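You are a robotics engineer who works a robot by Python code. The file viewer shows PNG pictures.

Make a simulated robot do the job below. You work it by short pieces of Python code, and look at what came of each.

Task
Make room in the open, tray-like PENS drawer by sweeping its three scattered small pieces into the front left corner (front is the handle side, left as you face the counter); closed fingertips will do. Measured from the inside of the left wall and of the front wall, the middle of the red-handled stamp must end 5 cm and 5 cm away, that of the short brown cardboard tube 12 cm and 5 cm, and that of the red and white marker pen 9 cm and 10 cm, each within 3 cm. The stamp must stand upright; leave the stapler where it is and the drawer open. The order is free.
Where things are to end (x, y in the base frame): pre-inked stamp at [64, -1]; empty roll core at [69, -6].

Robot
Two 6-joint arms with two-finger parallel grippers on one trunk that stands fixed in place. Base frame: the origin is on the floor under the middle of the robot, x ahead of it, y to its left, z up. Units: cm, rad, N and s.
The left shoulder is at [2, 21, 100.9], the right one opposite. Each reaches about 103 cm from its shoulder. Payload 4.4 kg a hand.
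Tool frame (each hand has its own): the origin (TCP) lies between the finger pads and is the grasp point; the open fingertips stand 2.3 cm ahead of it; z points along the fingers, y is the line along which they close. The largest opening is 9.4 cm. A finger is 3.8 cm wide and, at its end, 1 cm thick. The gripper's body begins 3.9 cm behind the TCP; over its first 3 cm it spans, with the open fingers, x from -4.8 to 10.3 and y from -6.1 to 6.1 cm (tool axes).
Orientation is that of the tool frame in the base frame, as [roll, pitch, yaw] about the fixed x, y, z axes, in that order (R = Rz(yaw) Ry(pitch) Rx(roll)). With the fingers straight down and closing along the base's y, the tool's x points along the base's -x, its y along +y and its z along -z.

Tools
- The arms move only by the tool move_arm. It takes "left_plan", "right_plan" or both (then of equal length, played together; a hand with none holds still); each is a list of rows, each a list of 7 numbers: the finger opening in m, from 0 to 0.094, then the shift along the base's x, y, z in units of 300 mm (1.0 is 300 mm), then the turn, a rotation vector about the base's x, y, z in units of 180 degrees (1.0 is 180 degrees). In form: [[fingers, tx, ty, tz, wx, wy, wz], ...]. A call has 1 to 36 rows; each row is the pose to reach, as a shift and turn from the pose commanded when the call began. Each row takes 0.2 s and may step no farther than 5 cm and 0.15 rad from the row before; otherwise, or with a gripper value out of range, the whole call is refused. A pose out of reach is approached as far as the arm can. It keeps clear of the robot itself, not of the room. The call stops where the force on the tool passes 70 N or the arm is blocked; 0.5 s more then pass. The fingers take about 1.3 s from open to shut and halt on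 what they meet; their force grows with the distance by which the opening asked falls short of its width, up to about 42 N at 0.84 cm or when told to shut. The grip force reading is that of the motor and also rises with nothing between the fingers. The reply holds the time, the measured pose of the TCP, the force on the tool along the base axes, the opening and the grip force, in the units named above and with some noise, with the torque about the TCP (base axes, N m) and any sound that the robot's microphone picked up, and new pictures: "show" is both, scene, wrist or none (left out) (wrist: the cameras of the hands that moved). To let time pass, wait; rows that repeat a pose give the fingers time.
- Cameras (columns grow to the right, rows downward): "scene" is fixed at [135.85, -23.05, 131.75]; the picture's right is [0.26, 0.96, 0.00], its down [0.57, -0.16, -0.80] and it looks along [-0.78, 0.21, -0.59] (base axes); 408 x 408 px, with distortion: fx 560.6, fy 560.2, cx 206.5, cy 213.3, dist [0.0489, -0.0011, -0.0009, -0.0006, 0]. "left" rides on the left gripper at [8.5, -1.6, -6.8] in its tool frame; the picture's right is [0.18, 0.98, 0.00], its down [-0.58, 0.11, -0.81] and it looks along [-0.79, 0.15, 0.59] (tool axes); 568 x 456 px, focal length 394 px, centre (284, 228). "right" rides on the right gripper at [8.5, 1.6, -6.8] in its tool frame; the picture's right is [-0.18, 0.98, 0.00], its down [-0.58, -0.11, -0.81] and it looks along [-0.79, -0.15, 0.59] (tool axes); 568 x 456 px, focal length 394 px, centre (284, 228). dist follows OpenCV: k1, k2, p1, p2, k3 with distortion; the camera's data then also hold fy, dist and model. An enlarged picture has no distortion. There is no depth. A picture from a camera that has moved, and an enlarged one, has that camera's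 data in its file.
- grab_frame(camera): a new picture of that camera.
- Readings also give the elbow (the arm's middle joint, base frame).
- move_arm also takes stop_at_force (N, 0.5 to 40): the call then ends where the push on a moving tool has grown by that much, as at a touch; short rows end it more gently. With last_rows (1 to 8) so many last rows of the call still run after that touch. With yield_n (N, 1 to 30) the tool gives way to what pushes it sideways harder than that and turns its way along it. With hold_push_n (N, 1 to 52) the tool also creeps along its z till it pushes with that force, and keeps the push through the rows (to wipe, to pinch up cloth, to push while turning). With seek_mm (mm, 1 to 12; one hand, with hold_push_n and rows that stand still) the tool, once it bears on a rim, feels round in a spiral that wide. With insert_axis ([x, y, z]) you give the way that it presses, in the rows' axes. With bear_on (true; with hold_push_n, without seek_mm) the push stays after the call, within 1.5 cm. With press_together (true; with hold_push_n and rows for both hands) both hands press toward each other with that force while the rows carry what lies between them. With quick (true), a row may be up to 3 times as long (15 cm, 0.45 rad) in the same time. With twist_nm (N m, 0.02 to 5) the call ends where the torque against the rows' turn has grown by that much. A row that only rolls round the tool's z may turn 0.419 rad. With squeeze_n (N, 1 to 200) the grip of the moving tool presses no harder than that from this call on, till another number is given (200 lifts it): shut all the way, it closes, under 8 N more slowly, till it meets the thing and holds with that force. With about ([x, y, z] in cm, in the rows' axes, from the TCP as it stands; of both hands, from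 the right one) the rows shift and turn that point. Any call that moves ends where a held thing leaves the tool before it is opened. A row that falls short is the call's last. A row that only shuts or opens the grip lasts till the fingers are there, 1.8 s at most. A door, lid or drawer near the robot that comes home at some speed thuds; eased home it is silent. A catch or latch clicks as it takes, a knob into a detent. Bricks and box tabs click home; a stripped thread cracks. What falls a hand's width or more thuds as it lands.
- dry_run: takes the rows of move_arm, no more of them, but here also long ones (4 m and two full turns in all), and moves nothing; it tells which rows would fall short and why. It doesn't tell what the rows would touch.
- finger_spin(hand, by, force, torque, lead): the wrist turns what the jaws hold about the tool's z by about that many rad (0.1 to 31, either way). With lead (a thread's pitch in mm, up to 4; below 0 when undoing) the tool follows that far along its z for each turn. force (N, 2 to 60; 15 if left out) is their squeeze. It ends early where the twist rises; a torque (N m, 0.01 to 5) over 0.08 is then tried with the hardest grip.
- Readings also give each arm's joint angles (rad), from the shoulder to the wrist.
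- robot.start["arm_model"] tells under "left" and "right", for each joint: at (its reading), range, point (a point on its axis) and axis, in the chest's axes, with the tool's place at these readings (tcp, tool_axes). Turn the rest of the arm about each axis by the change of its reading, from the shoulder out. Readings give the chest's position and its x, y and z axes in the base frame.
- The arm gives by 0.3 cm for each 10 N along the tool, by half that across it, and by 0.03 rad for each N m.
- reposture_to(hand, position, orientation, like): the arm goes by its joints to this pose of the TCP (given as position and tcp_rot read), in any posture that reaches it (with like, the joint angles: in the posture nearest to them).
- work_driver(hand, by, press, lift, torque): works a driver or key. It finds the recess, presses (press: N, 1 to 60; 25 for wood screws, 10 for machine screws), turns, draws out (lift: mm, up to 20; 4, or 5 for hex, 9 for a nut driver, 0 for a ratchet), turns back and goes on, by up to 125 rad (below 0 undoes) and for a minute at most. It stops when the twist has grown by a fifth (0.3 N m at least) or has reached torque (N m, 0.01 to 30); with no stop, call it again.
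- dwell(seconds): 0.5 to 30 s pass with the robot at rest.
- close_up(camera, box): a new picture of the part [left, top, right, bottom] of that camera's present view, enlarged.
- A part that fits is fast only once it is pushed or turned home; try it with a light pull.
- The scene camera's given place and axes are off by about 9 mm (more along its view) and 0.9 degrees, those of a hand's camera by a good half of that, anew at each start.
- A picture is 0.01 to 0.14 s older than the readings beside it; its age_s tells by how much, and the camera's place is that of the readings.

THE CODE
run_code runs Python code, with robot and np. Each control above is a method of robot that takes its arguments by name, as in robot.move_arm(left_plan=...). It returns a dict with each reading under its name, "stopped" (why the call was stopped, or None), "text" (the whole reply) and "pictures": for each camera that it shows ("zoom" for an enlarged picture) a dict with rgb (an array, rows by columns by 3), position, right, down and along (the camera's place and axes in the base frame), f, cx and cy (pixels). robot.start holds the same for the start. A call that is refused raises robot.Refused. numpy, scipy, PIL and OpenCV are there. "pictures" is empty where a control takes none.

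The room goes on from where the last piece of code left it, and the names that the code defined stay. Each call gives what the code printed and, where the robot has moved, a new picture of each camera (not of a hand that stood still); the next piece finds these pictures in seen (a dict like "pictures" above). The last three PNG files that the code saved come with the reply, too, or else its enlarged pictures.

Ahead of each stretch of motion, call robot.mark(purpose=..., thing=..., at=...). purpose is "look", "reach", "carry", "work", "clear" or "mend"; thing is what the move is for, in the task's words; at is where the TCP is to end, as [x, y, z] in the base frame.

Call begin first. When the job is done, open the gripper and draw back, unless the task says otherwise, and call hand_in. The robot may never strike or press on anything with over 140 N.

Request:
begin()

```text
The code runs in /workdir/runs/start0.
clock: 0.0
left_position: [55.98, 28.12, 93.1]
left_tcp_rot: [-3.141, 0.0, -3.141]
left_wrist_force: [-0.3, -0.1, -0.3]
left_ft_torque: [-0.01, 0.02, 0.02]
left_gripper_width: 9.38
left_grip_force: 0.1
left_joint angles: [-0.045, 0.524, 0.0, 2.04, -0.576, 0.679, 0.517]
left_elbow: [28.61, 32.9, 137.45]
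right_position: [66.28, -26.13, 99.96]
right_tcp_rot: [3.141, 0.001, -3.141]
right_wrist_force: [-0.8, 0.1, -0.7]
right_ft_torque: [0.03, 0.0, 0.06]
right_gripper_width: 9.42
right_grip_force: 0.1
right_joint angles: [-0.115, 0.628, 0.0, 1.623, -0.424, 0.976, 0.372]
right_elbow: [32.85, -29.92, 135.44]
chest position: [0.09, 0.07, 100.86]
chest axes: [[1.0, 0.0, 0.0], [0.0, 1.0, 0.0], [0.0, 0.0, 1.0]]
at 0 s; pictures: scene, right, left
```

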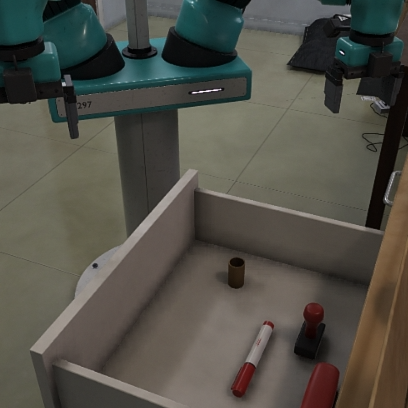

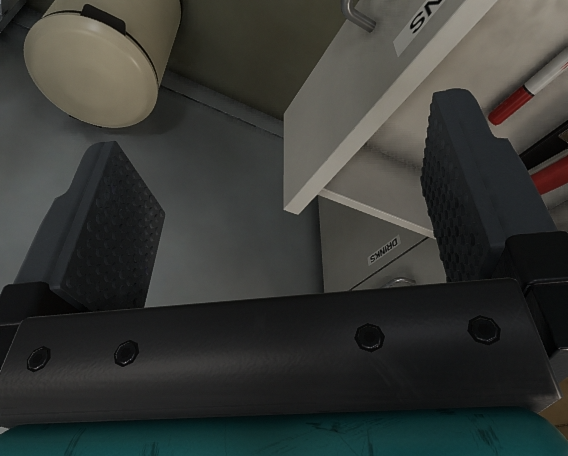

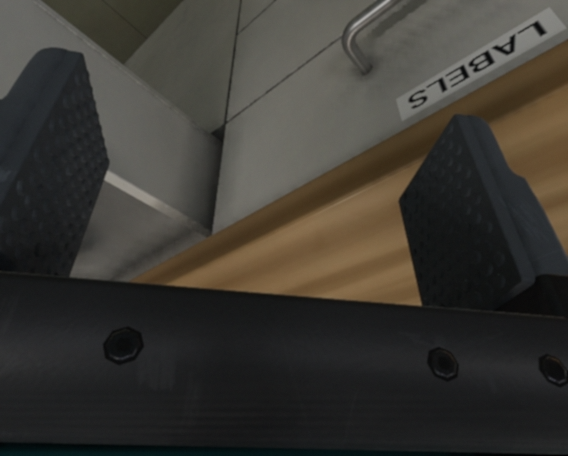

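```python
import numpy as np
from PIL import Image
s=robot.start
print(s.keys())
for k,p in s['pictures'].items():
    print(k,{a:(np.round(b,4).tolist() if a!='rgb' and not isinstance(b,str) else (b.shape if a=='rgb' else b)) for a,b in p.items()})
print(s['arm_model'])
z=robot.close_up(camera='scene',box=[0,150,408,408])
print(z['text'])
p=z['pictures']['zoom']; print({a:b for a,b in p.items() if a!='rgb'},p['rgb'].shape)
Image.fromarray(p['rgb']).save('z0.png'); Z0=p
z=robot.close_up(camera='scene',box=[204,240,372,408]); Z1=z['pictures']['zoom']
Image.fromarray(Z1['rgb']).save('z1.png')
print({a:b for a,b in Z1.items() if a!='rgb'},Z1['rgb'].shape)
```

```text
dict_keys(['stopped', 'text', 'clock', 'left_position', 'left_tcp_rot', 'left_wrist_force', 'left_ft_torque', 'left_gripper_width', 'left_grip_force', 'left_joint angles', 'left_elbow', 'right_position', 'right_tcp_rot', 'right_wrist_force', 'right_ft_torque', 'right_gripper_width', 'right_grip_force', 'right_joint angles', 'right_elbow', 'chest position', 'chest axes', 'pictures', 'arm_model'])
scene {'position': [135.85, -23.05, 131.75], 'right': [0.2648, 0.9643, 0.0], 'down': [0.5734, -0.1575, -0.804], 'along': [-0.7753, 0.2129, -0.5946], 'f': 560.6, 'cx': 206.5, 'cy': 213.3, 'fy': 560.2, 'dist': [0.0489, -0.0011, -0.0009, -0.0006, 0.0], 'model': 'radial', 'age_s': 0.083, 'rgb': (408, 408, 3)}
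right {'position': [57.67, -24.41, 106.94], 'right': [0.1824, 0.9832, -0.0003], 'down': [0.5823, -0.1077, 0.8058], 'along': [0.7923, -0.1471, -0.5922], 'f': 393.9, 'cx': 284.0, 'cy': 228.0, 'age_s': 0.096, 'rgb': (456, 568, 3)}
left {'position': [47.41, 26.56, 99.89], 'right': [-0.1825, 0.9832, -0.0005], 'down': [0.5811, 0.1082, 0.8066], 'along': [0.7931, 0.1469, -0.5911], 'f': 393.9, 'cx': 284.0, 'cy': 228.0, 'age_s': 0.089, 'rgb': (456, 568, 3)}
{'left': {'at': [-0.04608, 0.52273, 0.0, 2.03994, -0.57561, 0.67963, 0.51627], 'range': [[-2.25147, 2.25147], [-1.46608, 2.05949], [0.0, 0.0], [0.03491, 2.56563], [-2.86234, 2.86234], [-2.00713, 2.00713], [-3.00197, 3.00197]], 'point': [[2.0, 14.84, -16.77], [2.0, 20.96, 0.0], [9.0, 24.83, 11.53], [28.87, 32.99, 36.56], [38.78, 29.93, 29.5], [56.03, 28.24, 9.91], [56.03, 28.24, 2.91]], 'axis': [[0.0, 0.3429, 0.9394], [0.0461, 0.9384, -0.3425], [0.0, 0.0, 0.0], [0.0461, 0.9384, -0.3425], [-0.5465, 0.3107, 0.7777], [0.4938, 0.8696, -0.0004], [0.0, 0.0005, 1.0]], 'slides': [False, False, False, False, False, False, False], 'tcp': [56.03, 28.23, -7.79], 'tool_axes': [[-1.0, 0.0001, 0.0], [0.0001, 1.0, -0.0005], [0.0, -0.0005, -1.0]]}, 'right': {'at': [-0.11554, 0.62884, 0.0, 1.62368, -0.42412, 0.97494, 0.37106], 'range': [[-2.25147, 2.25147], [-1.46608, 2.05949], [0.0, 0.0], [0.03491, 2.56563], [-2.86234, 2.86234], [-2.00713, 2.00713], [-3.00197, 3.00197]], 'point': [[2.0, -14.84, -16.77], [2.0, -20.96, 0.0], [10.2, -23.96, 10.98], [32.62, -29.77, 34.47], [44.33, -27.02, 30.91], [66.31, -26.04, 16.78], [66.31, -26.04, 9.78]], 'axis': [[0.0, 0.3429, -0.9394], [-0.1152, 0.9331, 0.3406], [0.0, 0.0, 0.0], [-0.1152, 0.9331, 0.3406], [0.7713, 0.3001, -0.5613], [-0.3626, 0.932, 0.0001], [-0.0001, 0.0001, -1.0]], 'slides': [False, False, False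, False, False, False, False], 'tcp': [66.31, -26.04, -0.92], 'tool_axes': [[-1.0, 0.0, 0.0001], [0.0, 1.0, 0.0], [-0.0001, 0.0001, -1.0]]}}
1.01 times; it has an f, cx and cy of its own
{'position': array([135.85, -23.05, 131.75]), 'right': array([0.2648, 0.9643, 0.    ]), 'down': array([ 0.5734, -0.1575, -0.804 ]), 'along': array([-0.7753,  0.2129, -0.5946]), 'f': 564.3, 'cx': 206.2, 'cy': 193.9, 'age_s': 0.083} (408, 408, 3)
{'position': array([135.85, -23.05, 131.75]), 'right': array([0.2648, 0.9643, 0.    ]), 'down': array([ 0.5734, -0.1575, -0.804 ]), 'along': array([-0.7753,  0.2129, -0.5946]), 'f': 1366.8, 'cx': 6.0, 'cy': -65.0, 'age_s': 0.083} (408, 408, 3)
at 0 s; pictures: z0.png, z1.png
```

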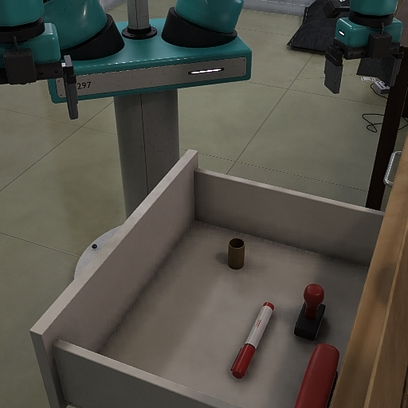

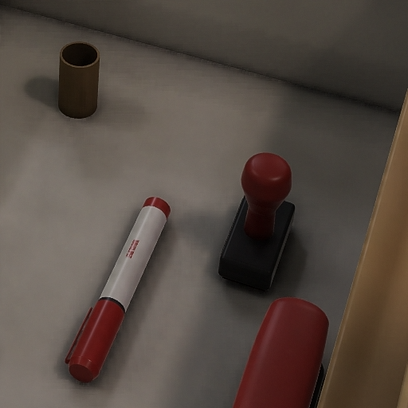

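```python
def zoom(cam,box,name=None,scale=2,gain=1.0):
    p=robot.close_up(camera=cam,box=box)['pictures']['zoom']
    if name:
        im=np.clip(p['rgb'].astype(float)*gain,0,255).astype(np.uint8)
        im=Image.fromarray(im); im=im.resize((im.width*scale,im.height*scale),Image.LANCZOS); im.save(name)
    print(name,p['rgb'].shape,p['f'],p['cx'],p['cy'])
    return p
ZA=zoom('scene',[150,160,290,300],'za.png',gain=1.5)
ZB=zoom('scene',[10,288,130,408],'zb.png',gain=1.5)
ZC=zoom('scene',[270,200,408,338],'zc.png',gain=1.5)
```

```text
za.png (408, 408, 3) 1633.5 164.6 155.3
zb.png (408, 408, 3) 1916.6 667.3 -254.2
zc.png (408, 408, 3) 1660.1 -186.7 39.3
at 0 s; pictures: za.png, zb.png, zc.png
```

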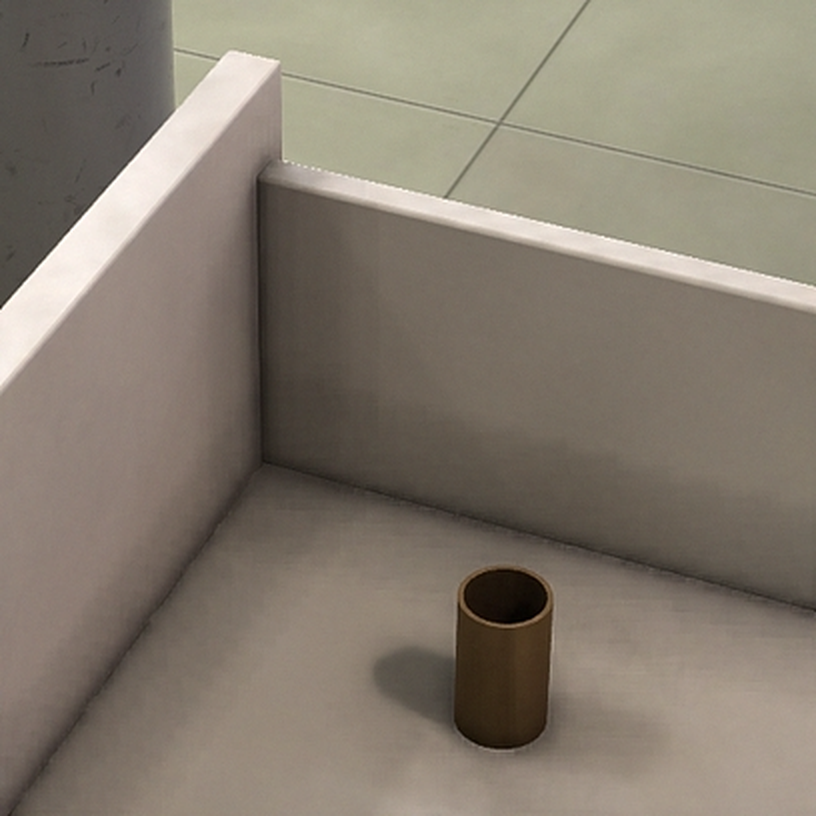

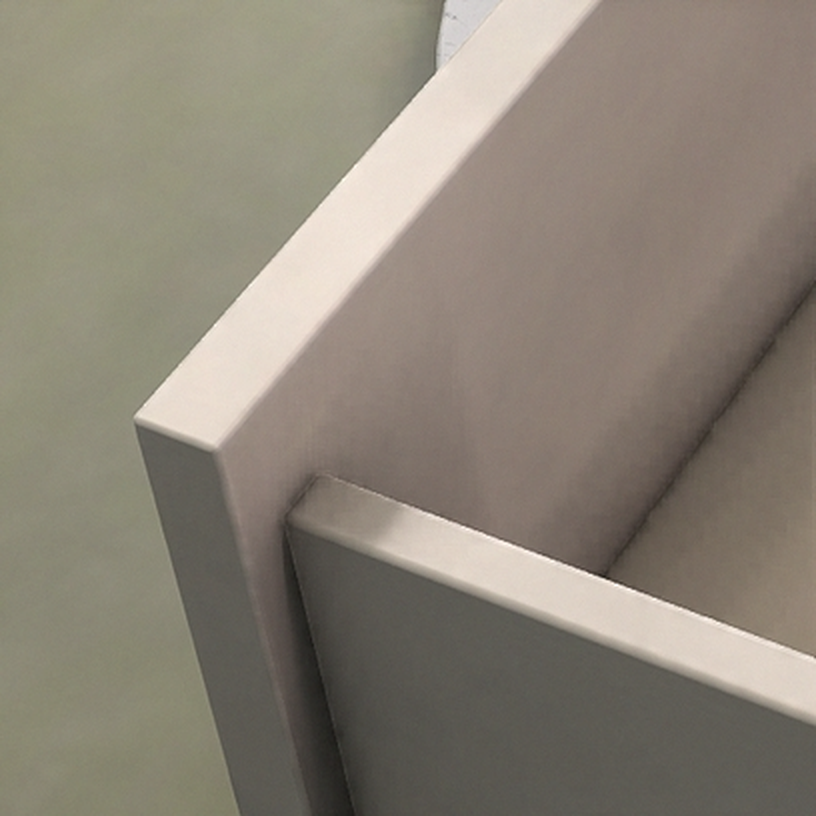

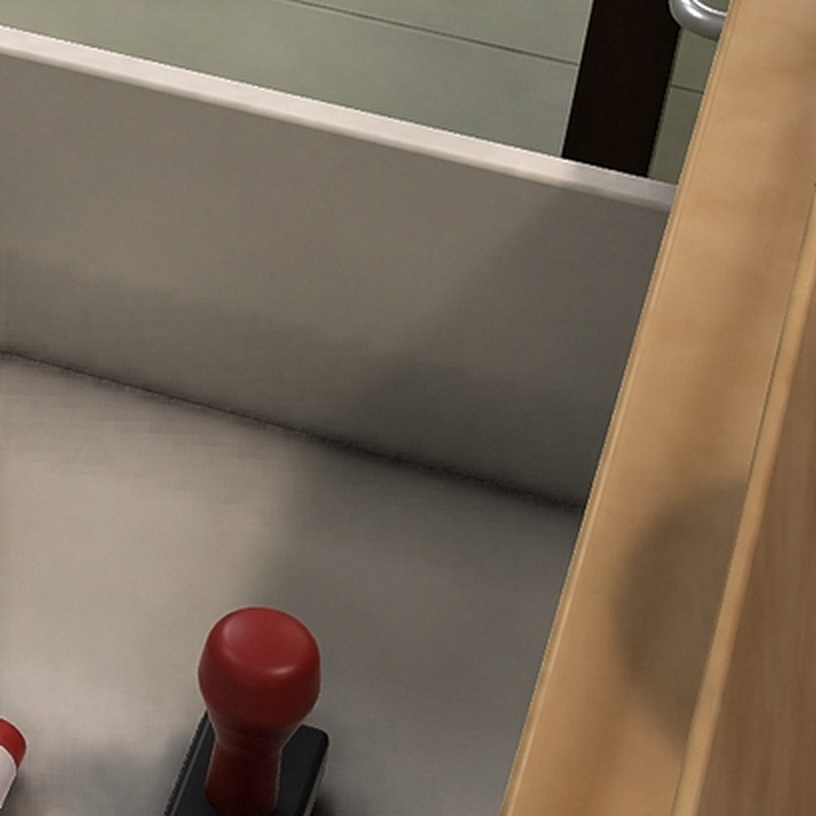

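```python
RA=zoom('right',[250,60,450,260],'ra.png',gain=1.6)
RB=zoom('right',[428,20,568,220],'rb.png',gain=1.6)
LA=zoom('left',[60,110,300,300],'la.png',gain=1.6)
```

```text
ra.png (456, 568, 3) 898.2 133.5 383.0
rb.png (456, 568, 3) 898.2 -79.5 474.2
la.png (456, 568, 3) 932.3 530.1 282.4
at 0 s; pictures: ra.png, rb.png, la.png
```

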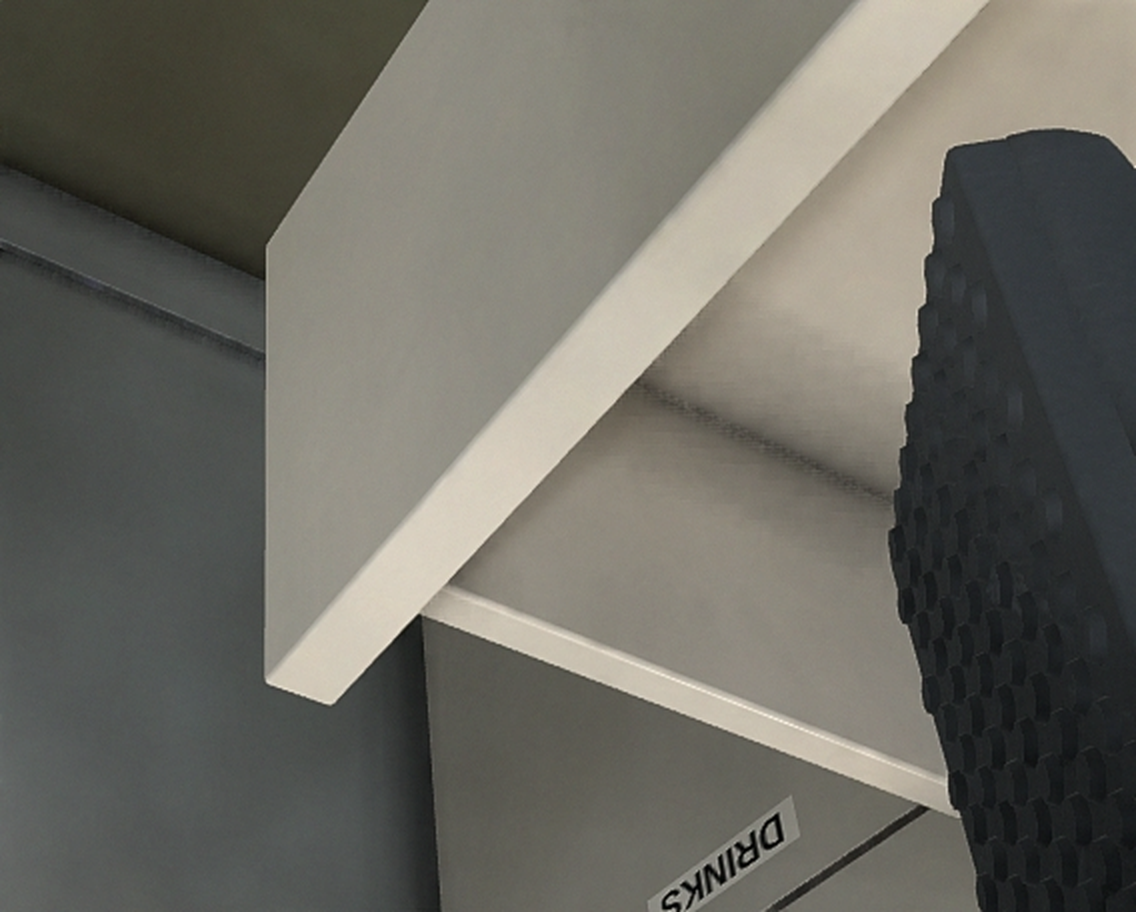

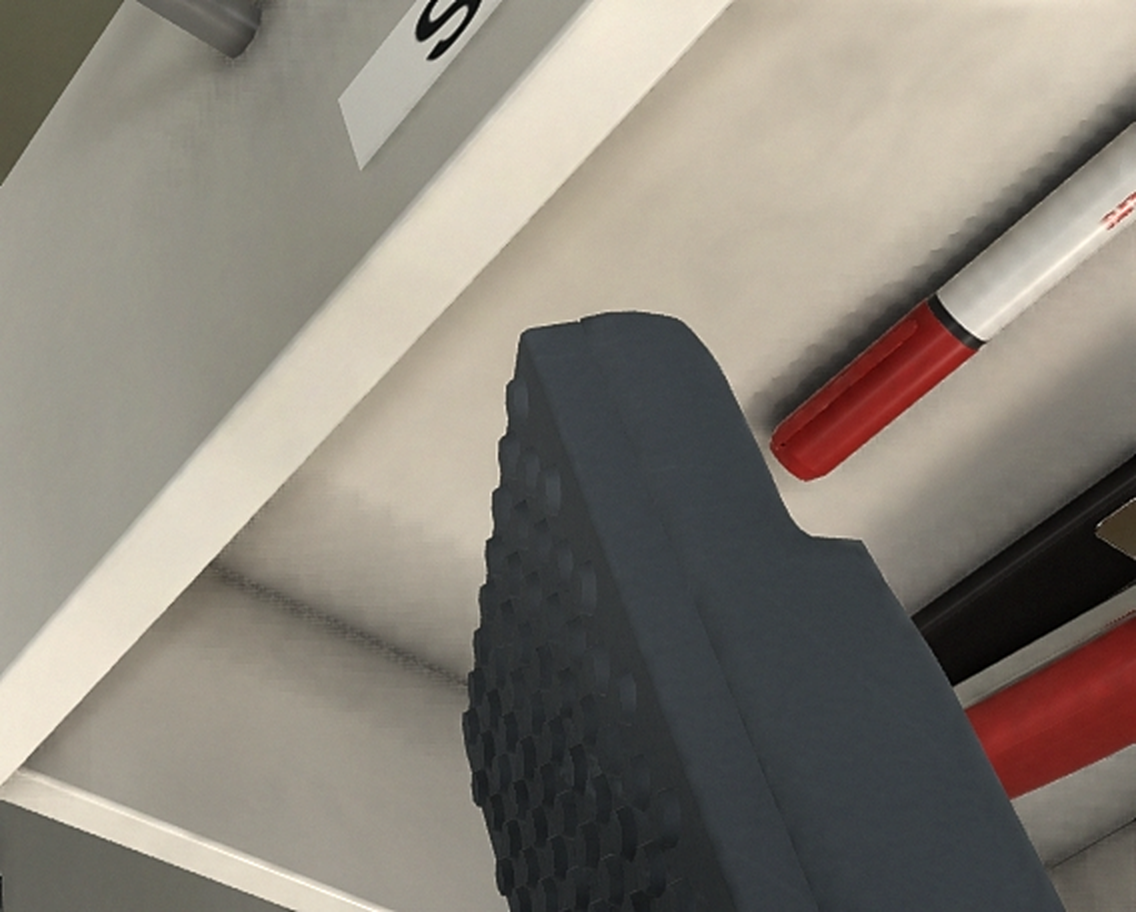

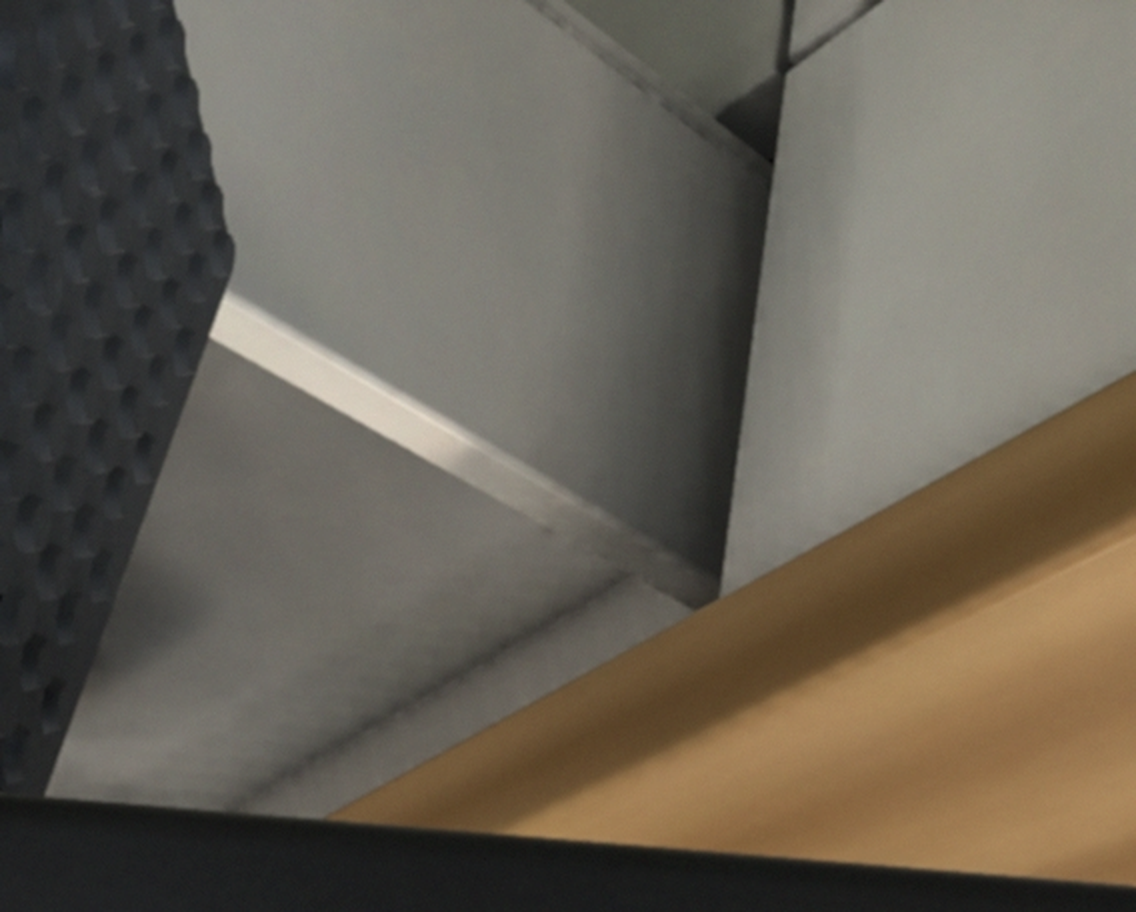

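```python
def ray(p,u,v,sc=2):
    u=(u+0.5)/sc-0.5 if sc!=1 else u; v=(v+0.5)/sc-0.5 if sc!=1 else v
    d=np.array(p['along'])+np.array(p['right'])*(u-p['cx'])/p['f']+np.array(p['down'])*(v-p['cy'])/p['f']
    return np.array(p['position'],float),d/np.linalg.norm(d)
def tri(*rs):
    A=np.zeros((3,3));b=np.zeros(3)
    for o,d in rs:
        M=np.eye(3)-np.outer(d,d);A+=M;b+=M@o
    x=np.linalg.solve(A,b)
    return np.round(x,2),[round(float(np.linalg.norm((np.eye(3)-np.outer(d,d))@(x-o))),2) for o,d in rs]
def onz(r,z):
    o,d=r;return np.round(o+d*(z-o[2])/d[2],2)
def proj(p,X,sc=1):
    d=np.array(X,float)-p['position'];z=d@p['along']
    return ((p['cx']+p['f']*(d@p['right'])/z+0.5)*sc-0.5,(p['cy']+p['f']*(d@p['down'])/z+0.5)*sc-0.5)
print('front top outer right',tri(ray(ZB,134,419),ray(RA,266,682)))
print('front top inner right',tri(ray(ZB,217,449),ray(RA,332,706)))
print('marker band',tri(ray(Z1,112,303,1),ray(RB,956,321)))
print('marker cap end',tri(ray(Z1,81,372,1),ray(RB,787,463)))
for z in [80,82,84]:
    print(z,'front top',onz(ray(ZB,134,419),z),onz(ray(ZB,217,449),z),onz(ray(ZA,230,51),z),onz(ray(ZA,280,62),z))
for z in [66,68,70,72]:
    print(z,'floor corner',onz(ray(ZA,264,462),z),onz(ray(ZA,816,609),z),onz(ray(ZC,584,508),z),onz(ray(ZA,8,816),z),onz(ray(ZB,608,575),z))
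```

```text
front top outer right (array([ 89.48, -30.81,  80.81]), [0.46, 0.46])
front top inner right (array([ 90.54, -29.45,  80.88]), [0.48, 0.48])
marker band (array([88.57, -3.12, 68.32]), [0.73, 0.73])
marker cap end (array([92.48, -6.18, 68.21]), [0.79, 0.79])
80 front top [ 88.65 -31.4   80.  ] [ 89.69 -30.06  80.  ] [54.99 -3.93 80.  ] [55.98 -2.65 80.  ]
82 front top [ 90.48 -31.08  82.  ] [ 91.47 -29.79  82.  ] [58.12 -4.67 82.  ] [59.07 -3.44 82.  ]
84 front top [ 92.3  -30.76  84.  ] [ 93.26 -29.52  84.  ] [61.24 -5.41 84.  ] [62.16 -4.23 84.  ]
66 floor corner [57.36 -3.67 66.  ] [68.56 10.62 66.  ] [77.02 21.24 66.  ] [ 70.66 -14.49  66.  ] [ 82.76 -24.21  66.  ]
68 floor corner [59.75 -4.26 68.  ] [70.6  9.6 68. ] [78.81 19.89 68.  ] [ 72.64 -14.75  68.  ] [ 84.37 -24.18  68.  ]
70 floor corner [62.14 -4.85 70.  ] [72.65  8.58 70.  ] [80.6  18.54 70.  ] [ 74.62 -15.01  70.  ] [ 85.99 -24.14  70.  ]
72 floor corner [64.52 -5.44 72.  ] [74.7   7.55 72.  ] [82.39 17.2  72.  ] [ 76.61 -15.27  72.  ] [ 87.6 -24.1  72. ]
at 0 s; pictures: none, as the robot has not moved
```

```python
GR=zoom('scene',[0,20,125,145],'gr.png',gain=1.8)
GL=zoom('scene',[288,0,408,120],'gl.png',gain=1.8)
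ZS=zoom('scene',[275,295,345,365],'zs.png',gain=2.0)
```

```text
gr.png (408, 408, 3) 1842.2 673.2 630.6
gl.png (408, 408, 3) 1919.3 -277.0 724.7
zs.png (408, 408, 3) 3278.7 -399.3 -477.1
at 0 s; pictures: gr.png, gl.png, zs.png
```

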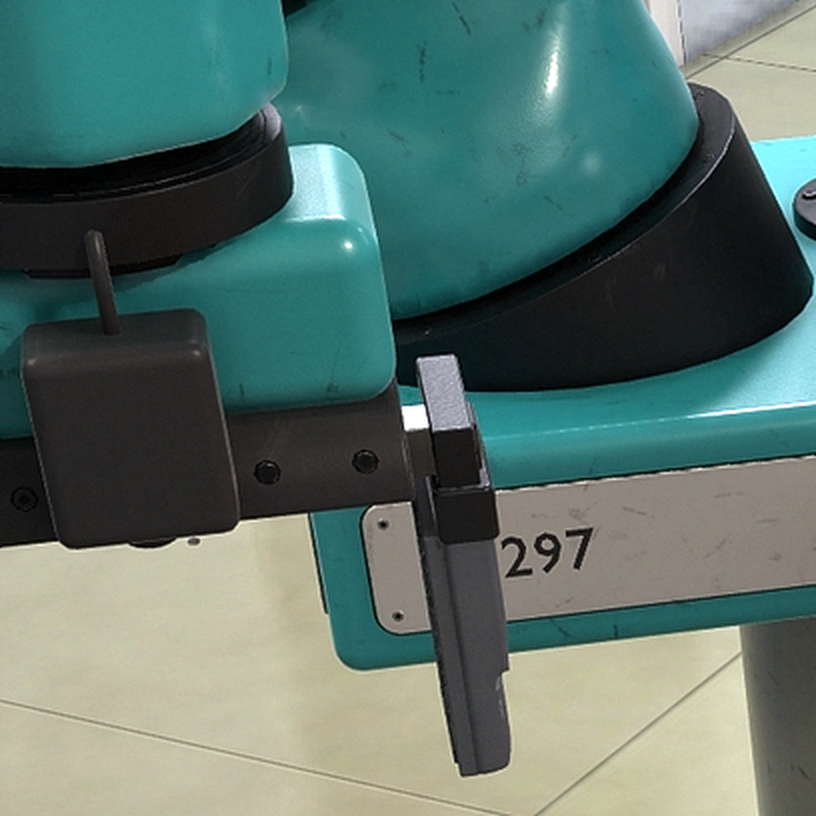

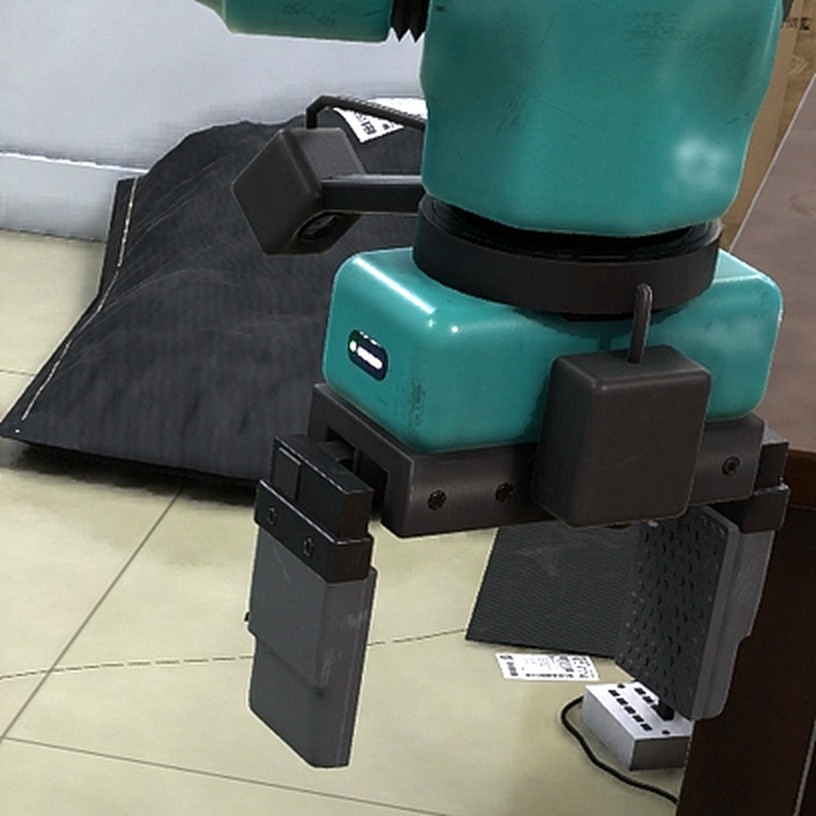

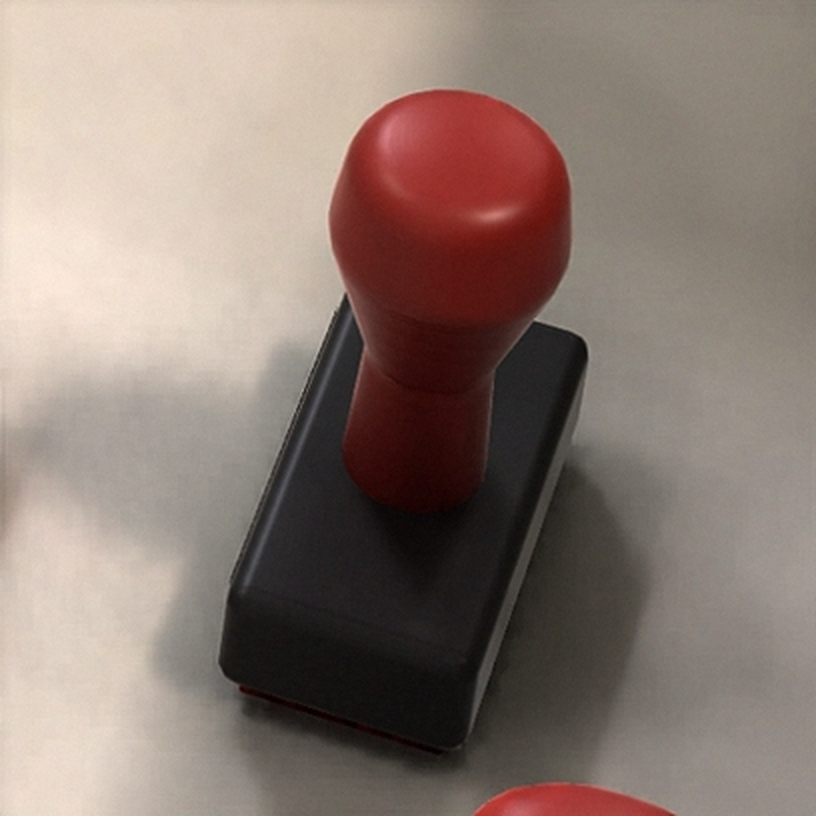

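```python
from scipy.spatial.transform import Rotation as Rot
from scipy.optimize import least_squares
def toolT(r,h): return np.array(r[h+'_position'],float),Rot.from_euler('xyz',r[h+'_tcp_rot']).as_matrix()
pl,Rl=toolT(s,'left');pr,Rr=toolT(s,'right')
for n,p,X,obs in [('L+ +',GL,pl+Rl@[1.9,4.7,2.3],(615,672)),('L- +',GL,pl+Rl@[-1.9,4.7,2.3],(695,720)),('L- -',GL,pl+Rl@[-1.9,-4.7,2.3],(348,765)),('R- +',GR,pr+Rr@[-1.9,4.7,2.3],(462,777))]:
    print(n,np.round(proj(p,X,2)),obs)
R0=s['pictures']['right'];L0=s['pictures']['left']
for x in (1.9,-1.9):
  for y in (4.7,-4.7):
    print(x,y,'R',np.round(proj(R0,pr+Rr@[x,y,2.3])),'L',np.round(proj(L0,pl+Rl@[x,y,2.3])))
RF=zoom('right',[40,110,200,270],'rf.png',gain=2.5)
LF=zoom('left',[370,90,530,250],'lf.png',gain=2.2)
LG=zoom('left',[0,30,160,190],'lg.png',gain=2.2)
```

```text
L+ + [688. 573.] (615, 672)
L- + [766. 633.] (695, 720)
L- - [426. 675.] (348, 765)
R- + [522. 674.] (462, 777)
1.9 4.7 R [442.  80.] L [452. 133.]
1.9 -4.7 R [114. 132.] L [118.  82.]
-1.9 4.7 R [427. 179.] L [399. 212.]
-1.9 -4.7 R [167. 210.] L [135. 181.]
rf.png (456, 568, 3) 1122.7 751.4 336.3
lf.png (456, 568, 3) 1122.7 -189.1 393.3
lg.png (456, 568, 3) 1122.7 809.4 564.3
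at 0 s; pictures: rf.png, lf.png, lg.png
```

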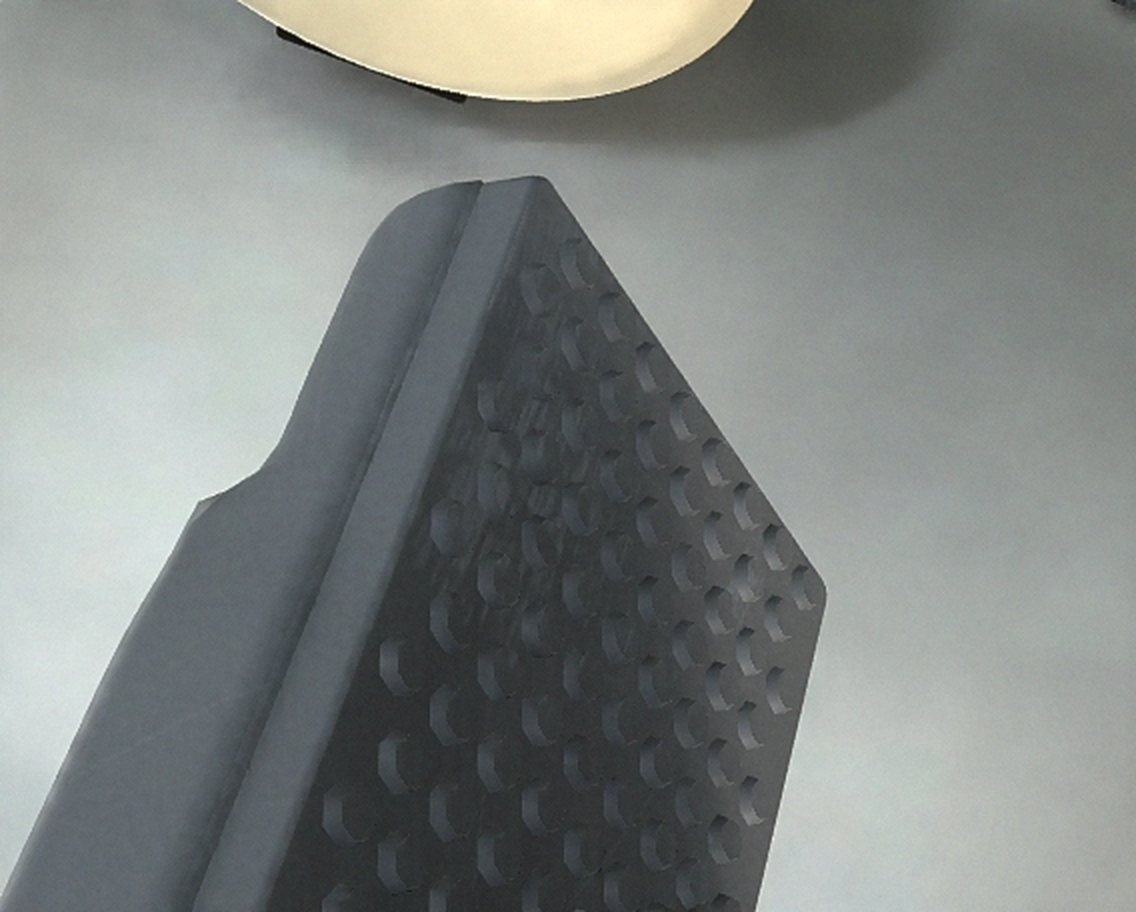

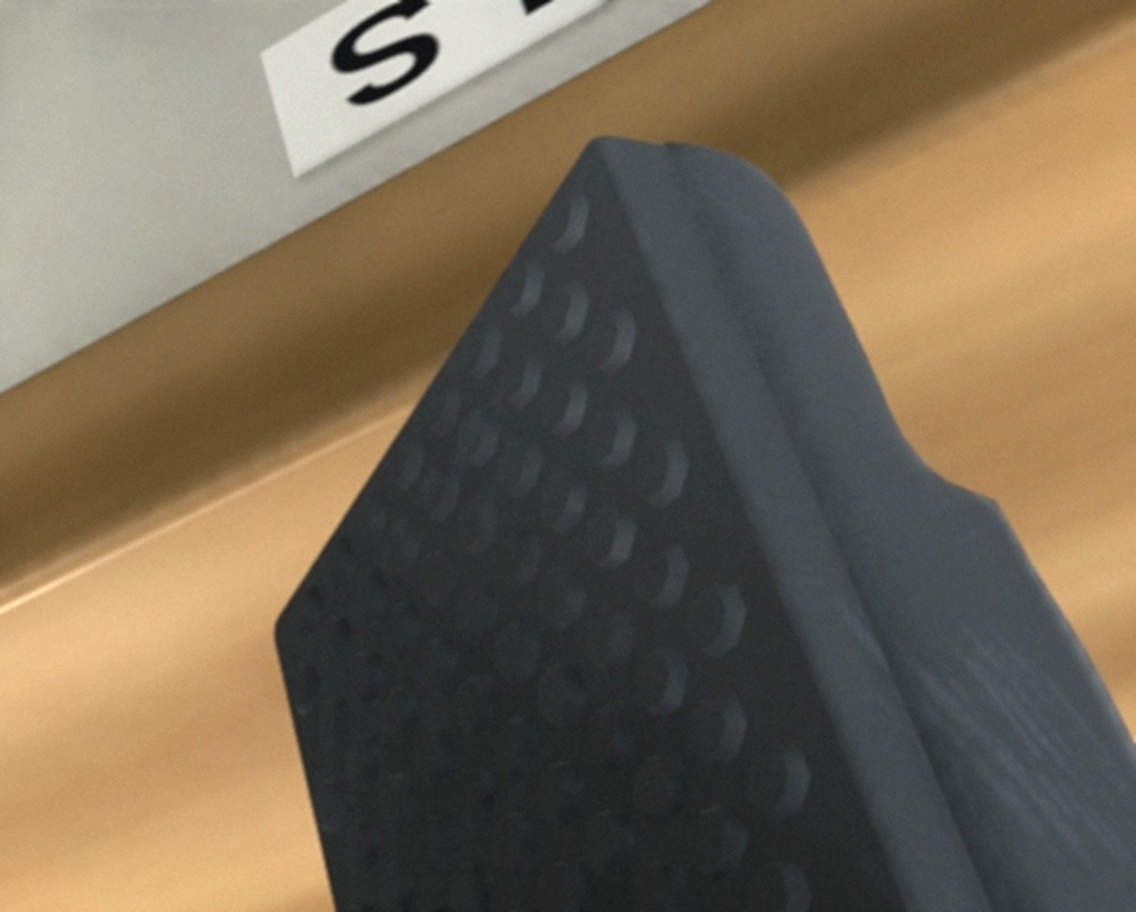

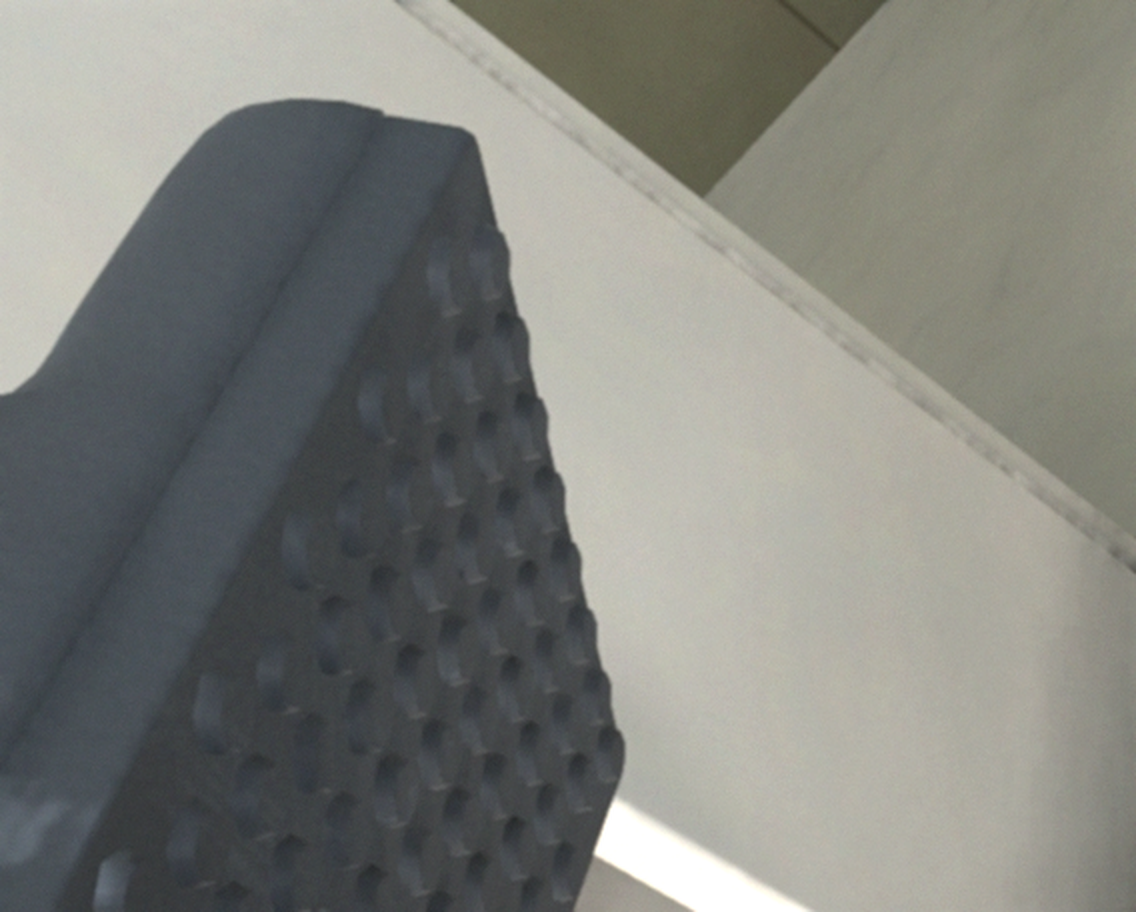

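```python
def corr(p,e):
    # e: 6 numbers in the camera's own axes: shift (cm), rotation vector (rad)
    C=np.array([p['right'],p['down'],p['along']]).T
    U,_,Vt=np.linalg.svd(C);C=U@Vt
    C2=C@Rot.from_rotvec(e[3:]).as_matrix()
    q=dict(p);q['position']=np.array(p['position'])+C@e[:3];q['right'],q['down'],q['along']=C2.T
    return q
names=['x0','y0','z0','yaw','W','Hs','Hf','tf','ts','e','Vc','Hc','D','fw','fl']
g0=dict(x0=57,y0=-2,z0=68,yaw=-0.68,W=40,Hs=10.5,Hf=14,tf=1.8,ts=1.2,e=2,Vc=32,Hc=18,D=38,fw=1.85,fl=2.3)
OBS=[]
def P(c,p,uv,f,sg=2,sc=2): OBS.append(('P',c,p,uv,f,sg,sc))
def Ln(c,p,uv,f,ax,sg=2,sc=2): OBS.append(('L',c,p,uv,(f,ax),sg,sc))
def F(c,p,uv,T,sx,y,sg=4,sc=2): OBS.append(('F',c,p,uv,(T,sx,y),sg,sc))
def X(c,p,uv,n,sg=3,sc=2): OBS.append(('X',c,p,uv,n,sg,sc))
P(0,ZA,(264,462),'0,0,0');P(0,ZA,(259,178),'0,0,Hs');P(0,ZA,(273,160),'-ts,0,Hs');P(0,ZA,(280,62),'-e,0,Hf');P(0,ZA,(230,51),'-e,-tf,Hf')
Ln(0,ZA,(816,609),'0,0,0',1);Ln(0,ZC,(584,508),'0,0,0',1);Ln(0,ZC,(0,352),'0,0,0',1)
Ln(0,ZA,(8,816),'0,0,0',0);Ln(0,ZB,(608,575),'0,0,0',0);Ln(0,ZB,(816,280),'0,0,0',0)
Ln(0,ZA,(816,288),'-ts,0,Hs',1);Ln(0,ZC,(677,184),'-ts,0,Hs',1)
P(0,ZB,(134,419),'W+e,-tf,Hf');P(0,ZB,(217,449),'W+e,0,Hf');P(0,ZB,(320,473),'W,0,Hs');P(0,ZB,(287,519),'W+ts,0,Hs')
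Ln(0,ZB,(816,659),'W,0,Hs',1);Ln(0,ZB,(816,722),'W+ts,0,Hs',1);Ln(0,ZB,(240,816),'W+e,-tf,0',2);Ln(0,ZB,(354,816),'W+ts,0,0',2)
Ln(0,ZC,(729,0),'0,Vc,Hc',0);Ln(0,ZC,(500,816),'0,Vc,Hc',0)
P(1,RA,(266,682),'W+e,-tf,Hf');P(1,RA,(332,706),'W+e,0,Hf');Ln(1,RA,(267,246),'W+e,-tf,0',2);Ln(1,RA,(988,0),'0,0,Hf',0);Ln(1,RA,(853,0),'0,-tf,Hf',0)
Ln(1,R0,(498,0),'0,0,Hf',0,1,1)
for uv in [(452,583),(945,778)]:Ln(1,RA,uv,'W,0,Hs',1)
for uv in [(421,613),(960,819)]:Ln(1,RA,uv,'W+ts,0,Hs',1)
for uv in [(640,383),(890,499)]:Ln(1,RA,uv,'W,0,0',1,3)
for uv in [(228,290),(718,580)]:Ln(2,LA,uv,'-ts,0,Hs',1,3)
for uv in [(210,336),(695,608)]:Ln(2,LA,uv,'0,0,Hs',1,3)
for uv in [(630,573),(230,808)]:Ln(2,LA,uv,'0,D,0',0,3)
Ln(2,LA,(1136,535),'0,Vc,Hc',0,5);Ln(2,LF,(0,608),'0,Vc,Hc',0,5);Ln(2,LF,(400,412),'0,Vc,Hc',0,5)
TL=(pl,Rl);TR=(pr,Rr)
F(0,GL,(615,672),TL,1,4.7);F(0,GL,(695,720),TL,-1,4.7);F(0,GL,(348,765),TL,-1,-4.7);F(0,GR,(462,777),TR,-1,4.7)
F(1,RF,(543,176),TR,1,-4.7,8);F(1,RF,(828,592),TR,-1,-4.7,8);F(1,RB,(522,330),TR,1,4.7,8);F(1,RB,(468,725),TR,-1,4.7,10)
F(2,LF,(598,135),TL,1,4.7,8);F(2,LF,(273,627),TL,-1,4.7,8);F(2,LG,(472,130),TL,1,-4.7,8);F(2,LG,(622,770),TL,-1,-4.7,10)
X(0,Z1,(112,303),'band',2,1);X(1,RB,(956,321),'band',5);X(0,Z1,(81,372),'cap',2,1);X(1,RB,(787,463),'cap',5)
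XP={'band':[88,-2,69],'cap':[92,-5,69]}
def frame(g):
    return np.array([g['x0'],g['y0'],g['z0']]),Rot.from_euler('z',g['yaw']).as_matrix()
def fit(use_t=True,verbose=True):
    xn=list(XP)
    def res(x):
        E=x[:18].reshape(3,6);g=dict(zip(names,x[18:18+len(names)]));xp=dict(zip(xn,x[18+len(names):].reshape(-1,3)))
        O,R=frame(g);r=[]
        for k,c,p,uv,f,sg,sc in OBS:
            q=corr(p,E[c])
            if k=='P': r+=list((np.array(proj(q,O+R@np.array(eval(f,{},g)),sc))-uv)/sg)
            elif k=='X': r+=list((np.array(proj(q,xp[f],sc))-uv)/sg)
            elif k=='F':
                (pp,RR),sx,y=f; r+=list((np.array(proj(q,pp+RR@[sx*g['fw'],y,g['fl']],sc))-uv)/sg)
            else:
                A=O+R@np.array(eval(f[0],{},g));o,d=ray(q,*uv,sc);n=np.cross(A-o,R[:,f[1]]);n/=np.linalg.norm(n)
                r.append(n@d*q['f']*sc/sg)
        for c,(a,b) in enumerate([(0.9,0.0157),(0.5,0.009),(0.5,0.009)]):
            r+=list(E[c,:3]/a)+list(E[c,3:]/b)
        r+=[(g['fw']-1.87)/0.05,(g['fl']-2.3)/0.05]
        if use_t:
            r+=list(((O+R@[5,5,0])[:2]-[64,-1])/0.45)+list(((O+R@[12,5,0])[:2]-[69,-6])/0.45)
        return np.array(r)
    x0=np.r_[np.zeros(18),[g0[n] for n in names],np.ravel([XP[n] for n in xn])]
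    o=least_squares(res,x0,x_scale='jac');x=o.x
    sd=np.sqrt(np.diag(np.linalg.inv(o.jac.T@o.jac)))
    E=x[:18].reshape(3,6);g=dict(zip(names,x[18:]));xp=dict(zip(xn,x[18+len(names):].reshape(-1,3)))
    if verbose:
        print('cost',o.cost,len(o.fun),'max',np.abs(o.fun).max());print(np.round(E,3))
        print({n:(round(g[n],2),round(sd[18+i],2)) for i,n in enumerate(names)})
        O,R=frame(g);print('targets',np.round(O+R@[5,5,0],2),np.round(O+R@[12,5,0],2),{n:np.round(R.T@(v-O),2) for n,v in xp.items()})
    return E,g,xp
np.set_printoptions(suppress=True,linewidth=160,legacy='1.25')
fit(False);E,g,xp=fit(True)
```

```text
cost 26.98335779457447 107 max 2.3669644599795845
[[ 0.428 -0.47  -0.114  0.02   0.01   0.008]
 [ 0.113 -0.07  -0.311  0.005 -0.    -0.   ]
 [ 0.303  0.298  1.105 -0.002  0.004  0.002]]
{'x0': (56.34, 0.09), 'y0': (-1.93, 0.07), 'z0': (68.0, 0.12), 'yaw': (-0.69, 0.0), 'W': (40.08, 0.1), 'Hs': (10.84, 0.05), 'Hf': (13.73, 0.06), 'tf': (1.76, 0.03), 'ts': (1.1, 0.03), 'e': (2.1, 0.03), 'Vc': (32.51, 0.1), 'Hc': (17.22, 0.13), 'D': (42.75, 0.36), 'fw': (1.82, 0.02), 'fl': (2.3, 0.05)}
targets [63.38 -1.22 68.  ] [68.79 -5.65 68.  ] {'band': array([24.52, 19.34,  1.24]), 'cap': array([29.4 , 19.39,  1.07])}
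cost 28.392702165372228 111 max 2.363935635757258
[[ 0.432 -0.469 -0.129  0.02   0.01   0.008]
 [ 0.115 -0.076 -0.315  0.004 -0.001  0.   ]
 [ 0.318  0.291  1.101 -0.003  0.003  0.001]]
{'x0': (56.37, 0.09), 'y0': (-1.94, 0.06), 'z0': (68.02, 0.11), 'yaw': (-0.69, 0.0), 'W': (40.06, 0.1), 'Hs': (10.83, 0.05), 'Hf': (13.72, 0.06), 'tf': (1.76, 0.03), 'ts': (1.1, 0.03), 'e': (2.1, 0.03), 'Vc': (32.5, 0.1), 'Hc': (17.21, 0.13), 'D': (42.74, 0.36), 'fw': (1.83, 0.02), 'fl': (2.3, 0.05)}
targets [63.41 -1.24 68.02] [68.83 -5.67 68.02] {'band': array([24.51, 19.34,  1.24]), 'cap': array([29.39, 19.39,  1.07])}
at 0 s; pictures: none, as the robot has not moved
```

```python
O,RD=frame(g);print(O,np.degrees(g['yaw']))
def D2B(x): return O+RD@np.array(x,float)
def B2D(x): return RD.T@(np.array(x,float)-O)
CI={'scene':0,'right':1,'left':2}
def pt(p,uv,h=0,c=0,sc=2): return np.round(B2D(onz(ray(corr(p,E[c]),*uv,sc),O[2]+h)),2)
ZT=zoom('scene',[202,238,272,308],'zt.png',gain=2.0)
ZM=zoom('scene',[208,312,298,402],'zm.png',gain=1.8)
ZP=zoom('scene',[285,338,355,408],'zp.png',gain=2.0)
for h in (0,0.2,0.4): print(h,'stamp bottom',pt(ZS,(217,678),h),pt(ZS,(466,755),h))
for h in (1.6,1.8,2,2.2): print(h,'stamp top',pt(ZS,(226,590),h),pt(ZS,(476,664),h),pt(ZS,(594,335),h),pt(ZS,(347,292),h),'neck',pt(ZS,(414,455),h))
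for h in (6,6.5,7,7.5,8): print(h,'knob top',pt(ZS,(458,152),h))
```

```text
[56.37436113 -1.93972586 68.01657826] -39.28928983145775
zt.png (408, 408, 3) 3270.9 26.0 -144.5
zm.png (408, 408, 3) 2547.8 -6.9 -447.1
zp.png (408, 408, 3) 3282.6 -457.2 -727.1
0 stamp bottom [18.88 24.26  0.  ] [18.85 27.43  0.  ]
0.2 stamp bottom [19.05 24.29  0.2 ] [19.02 27.45  0.2 ]
0.4 stamp bottom [19.22 24.32  0.4 ] [19.2  27.48  0.4 ]
1.6 stamp top [18.87 24.23  1.6 ] [18.81 27.37  1.6 ] [12.86 27.41  1.6 ] [13.38 24.28  1.6 ] neck [15.79 25.8   1.6 ]
1.8 stamp top [19.05 24.26  1.8 ] [18.99 27.38  1.8 ] [13.06 27.43  1.8 ] [13.58 24.31  1.8 ] neck [15.97 25.82  1.8 ]
2 stamp top [19.23 24.29  2.  ] [19.16 27.41  2.  ] [13.25 27.46  2.  ] [13.77 24.34  2.  ] neck [16.16 25.85  2.  ]
2.2 stamp top [19.4  24.32  2.2 ] [19.34 27.43  2.2 ] [13.45 27.48  2.2 ] [13.97 24.37  2.2 ] neck [16.35 25.88  2.2 ]
6 knob top [14.83 25.62  6.  ]
6.5 knob top [15.35 25.71  6.5 ]
7 knob top [15.86 25.78  7.  ]
7.5 knob top [16.38 25.85  7.5 ]
8 knob top [16.88 25.93  8.  ]
at 0 s; pictures: zt.png, zm.png, zp.png
```

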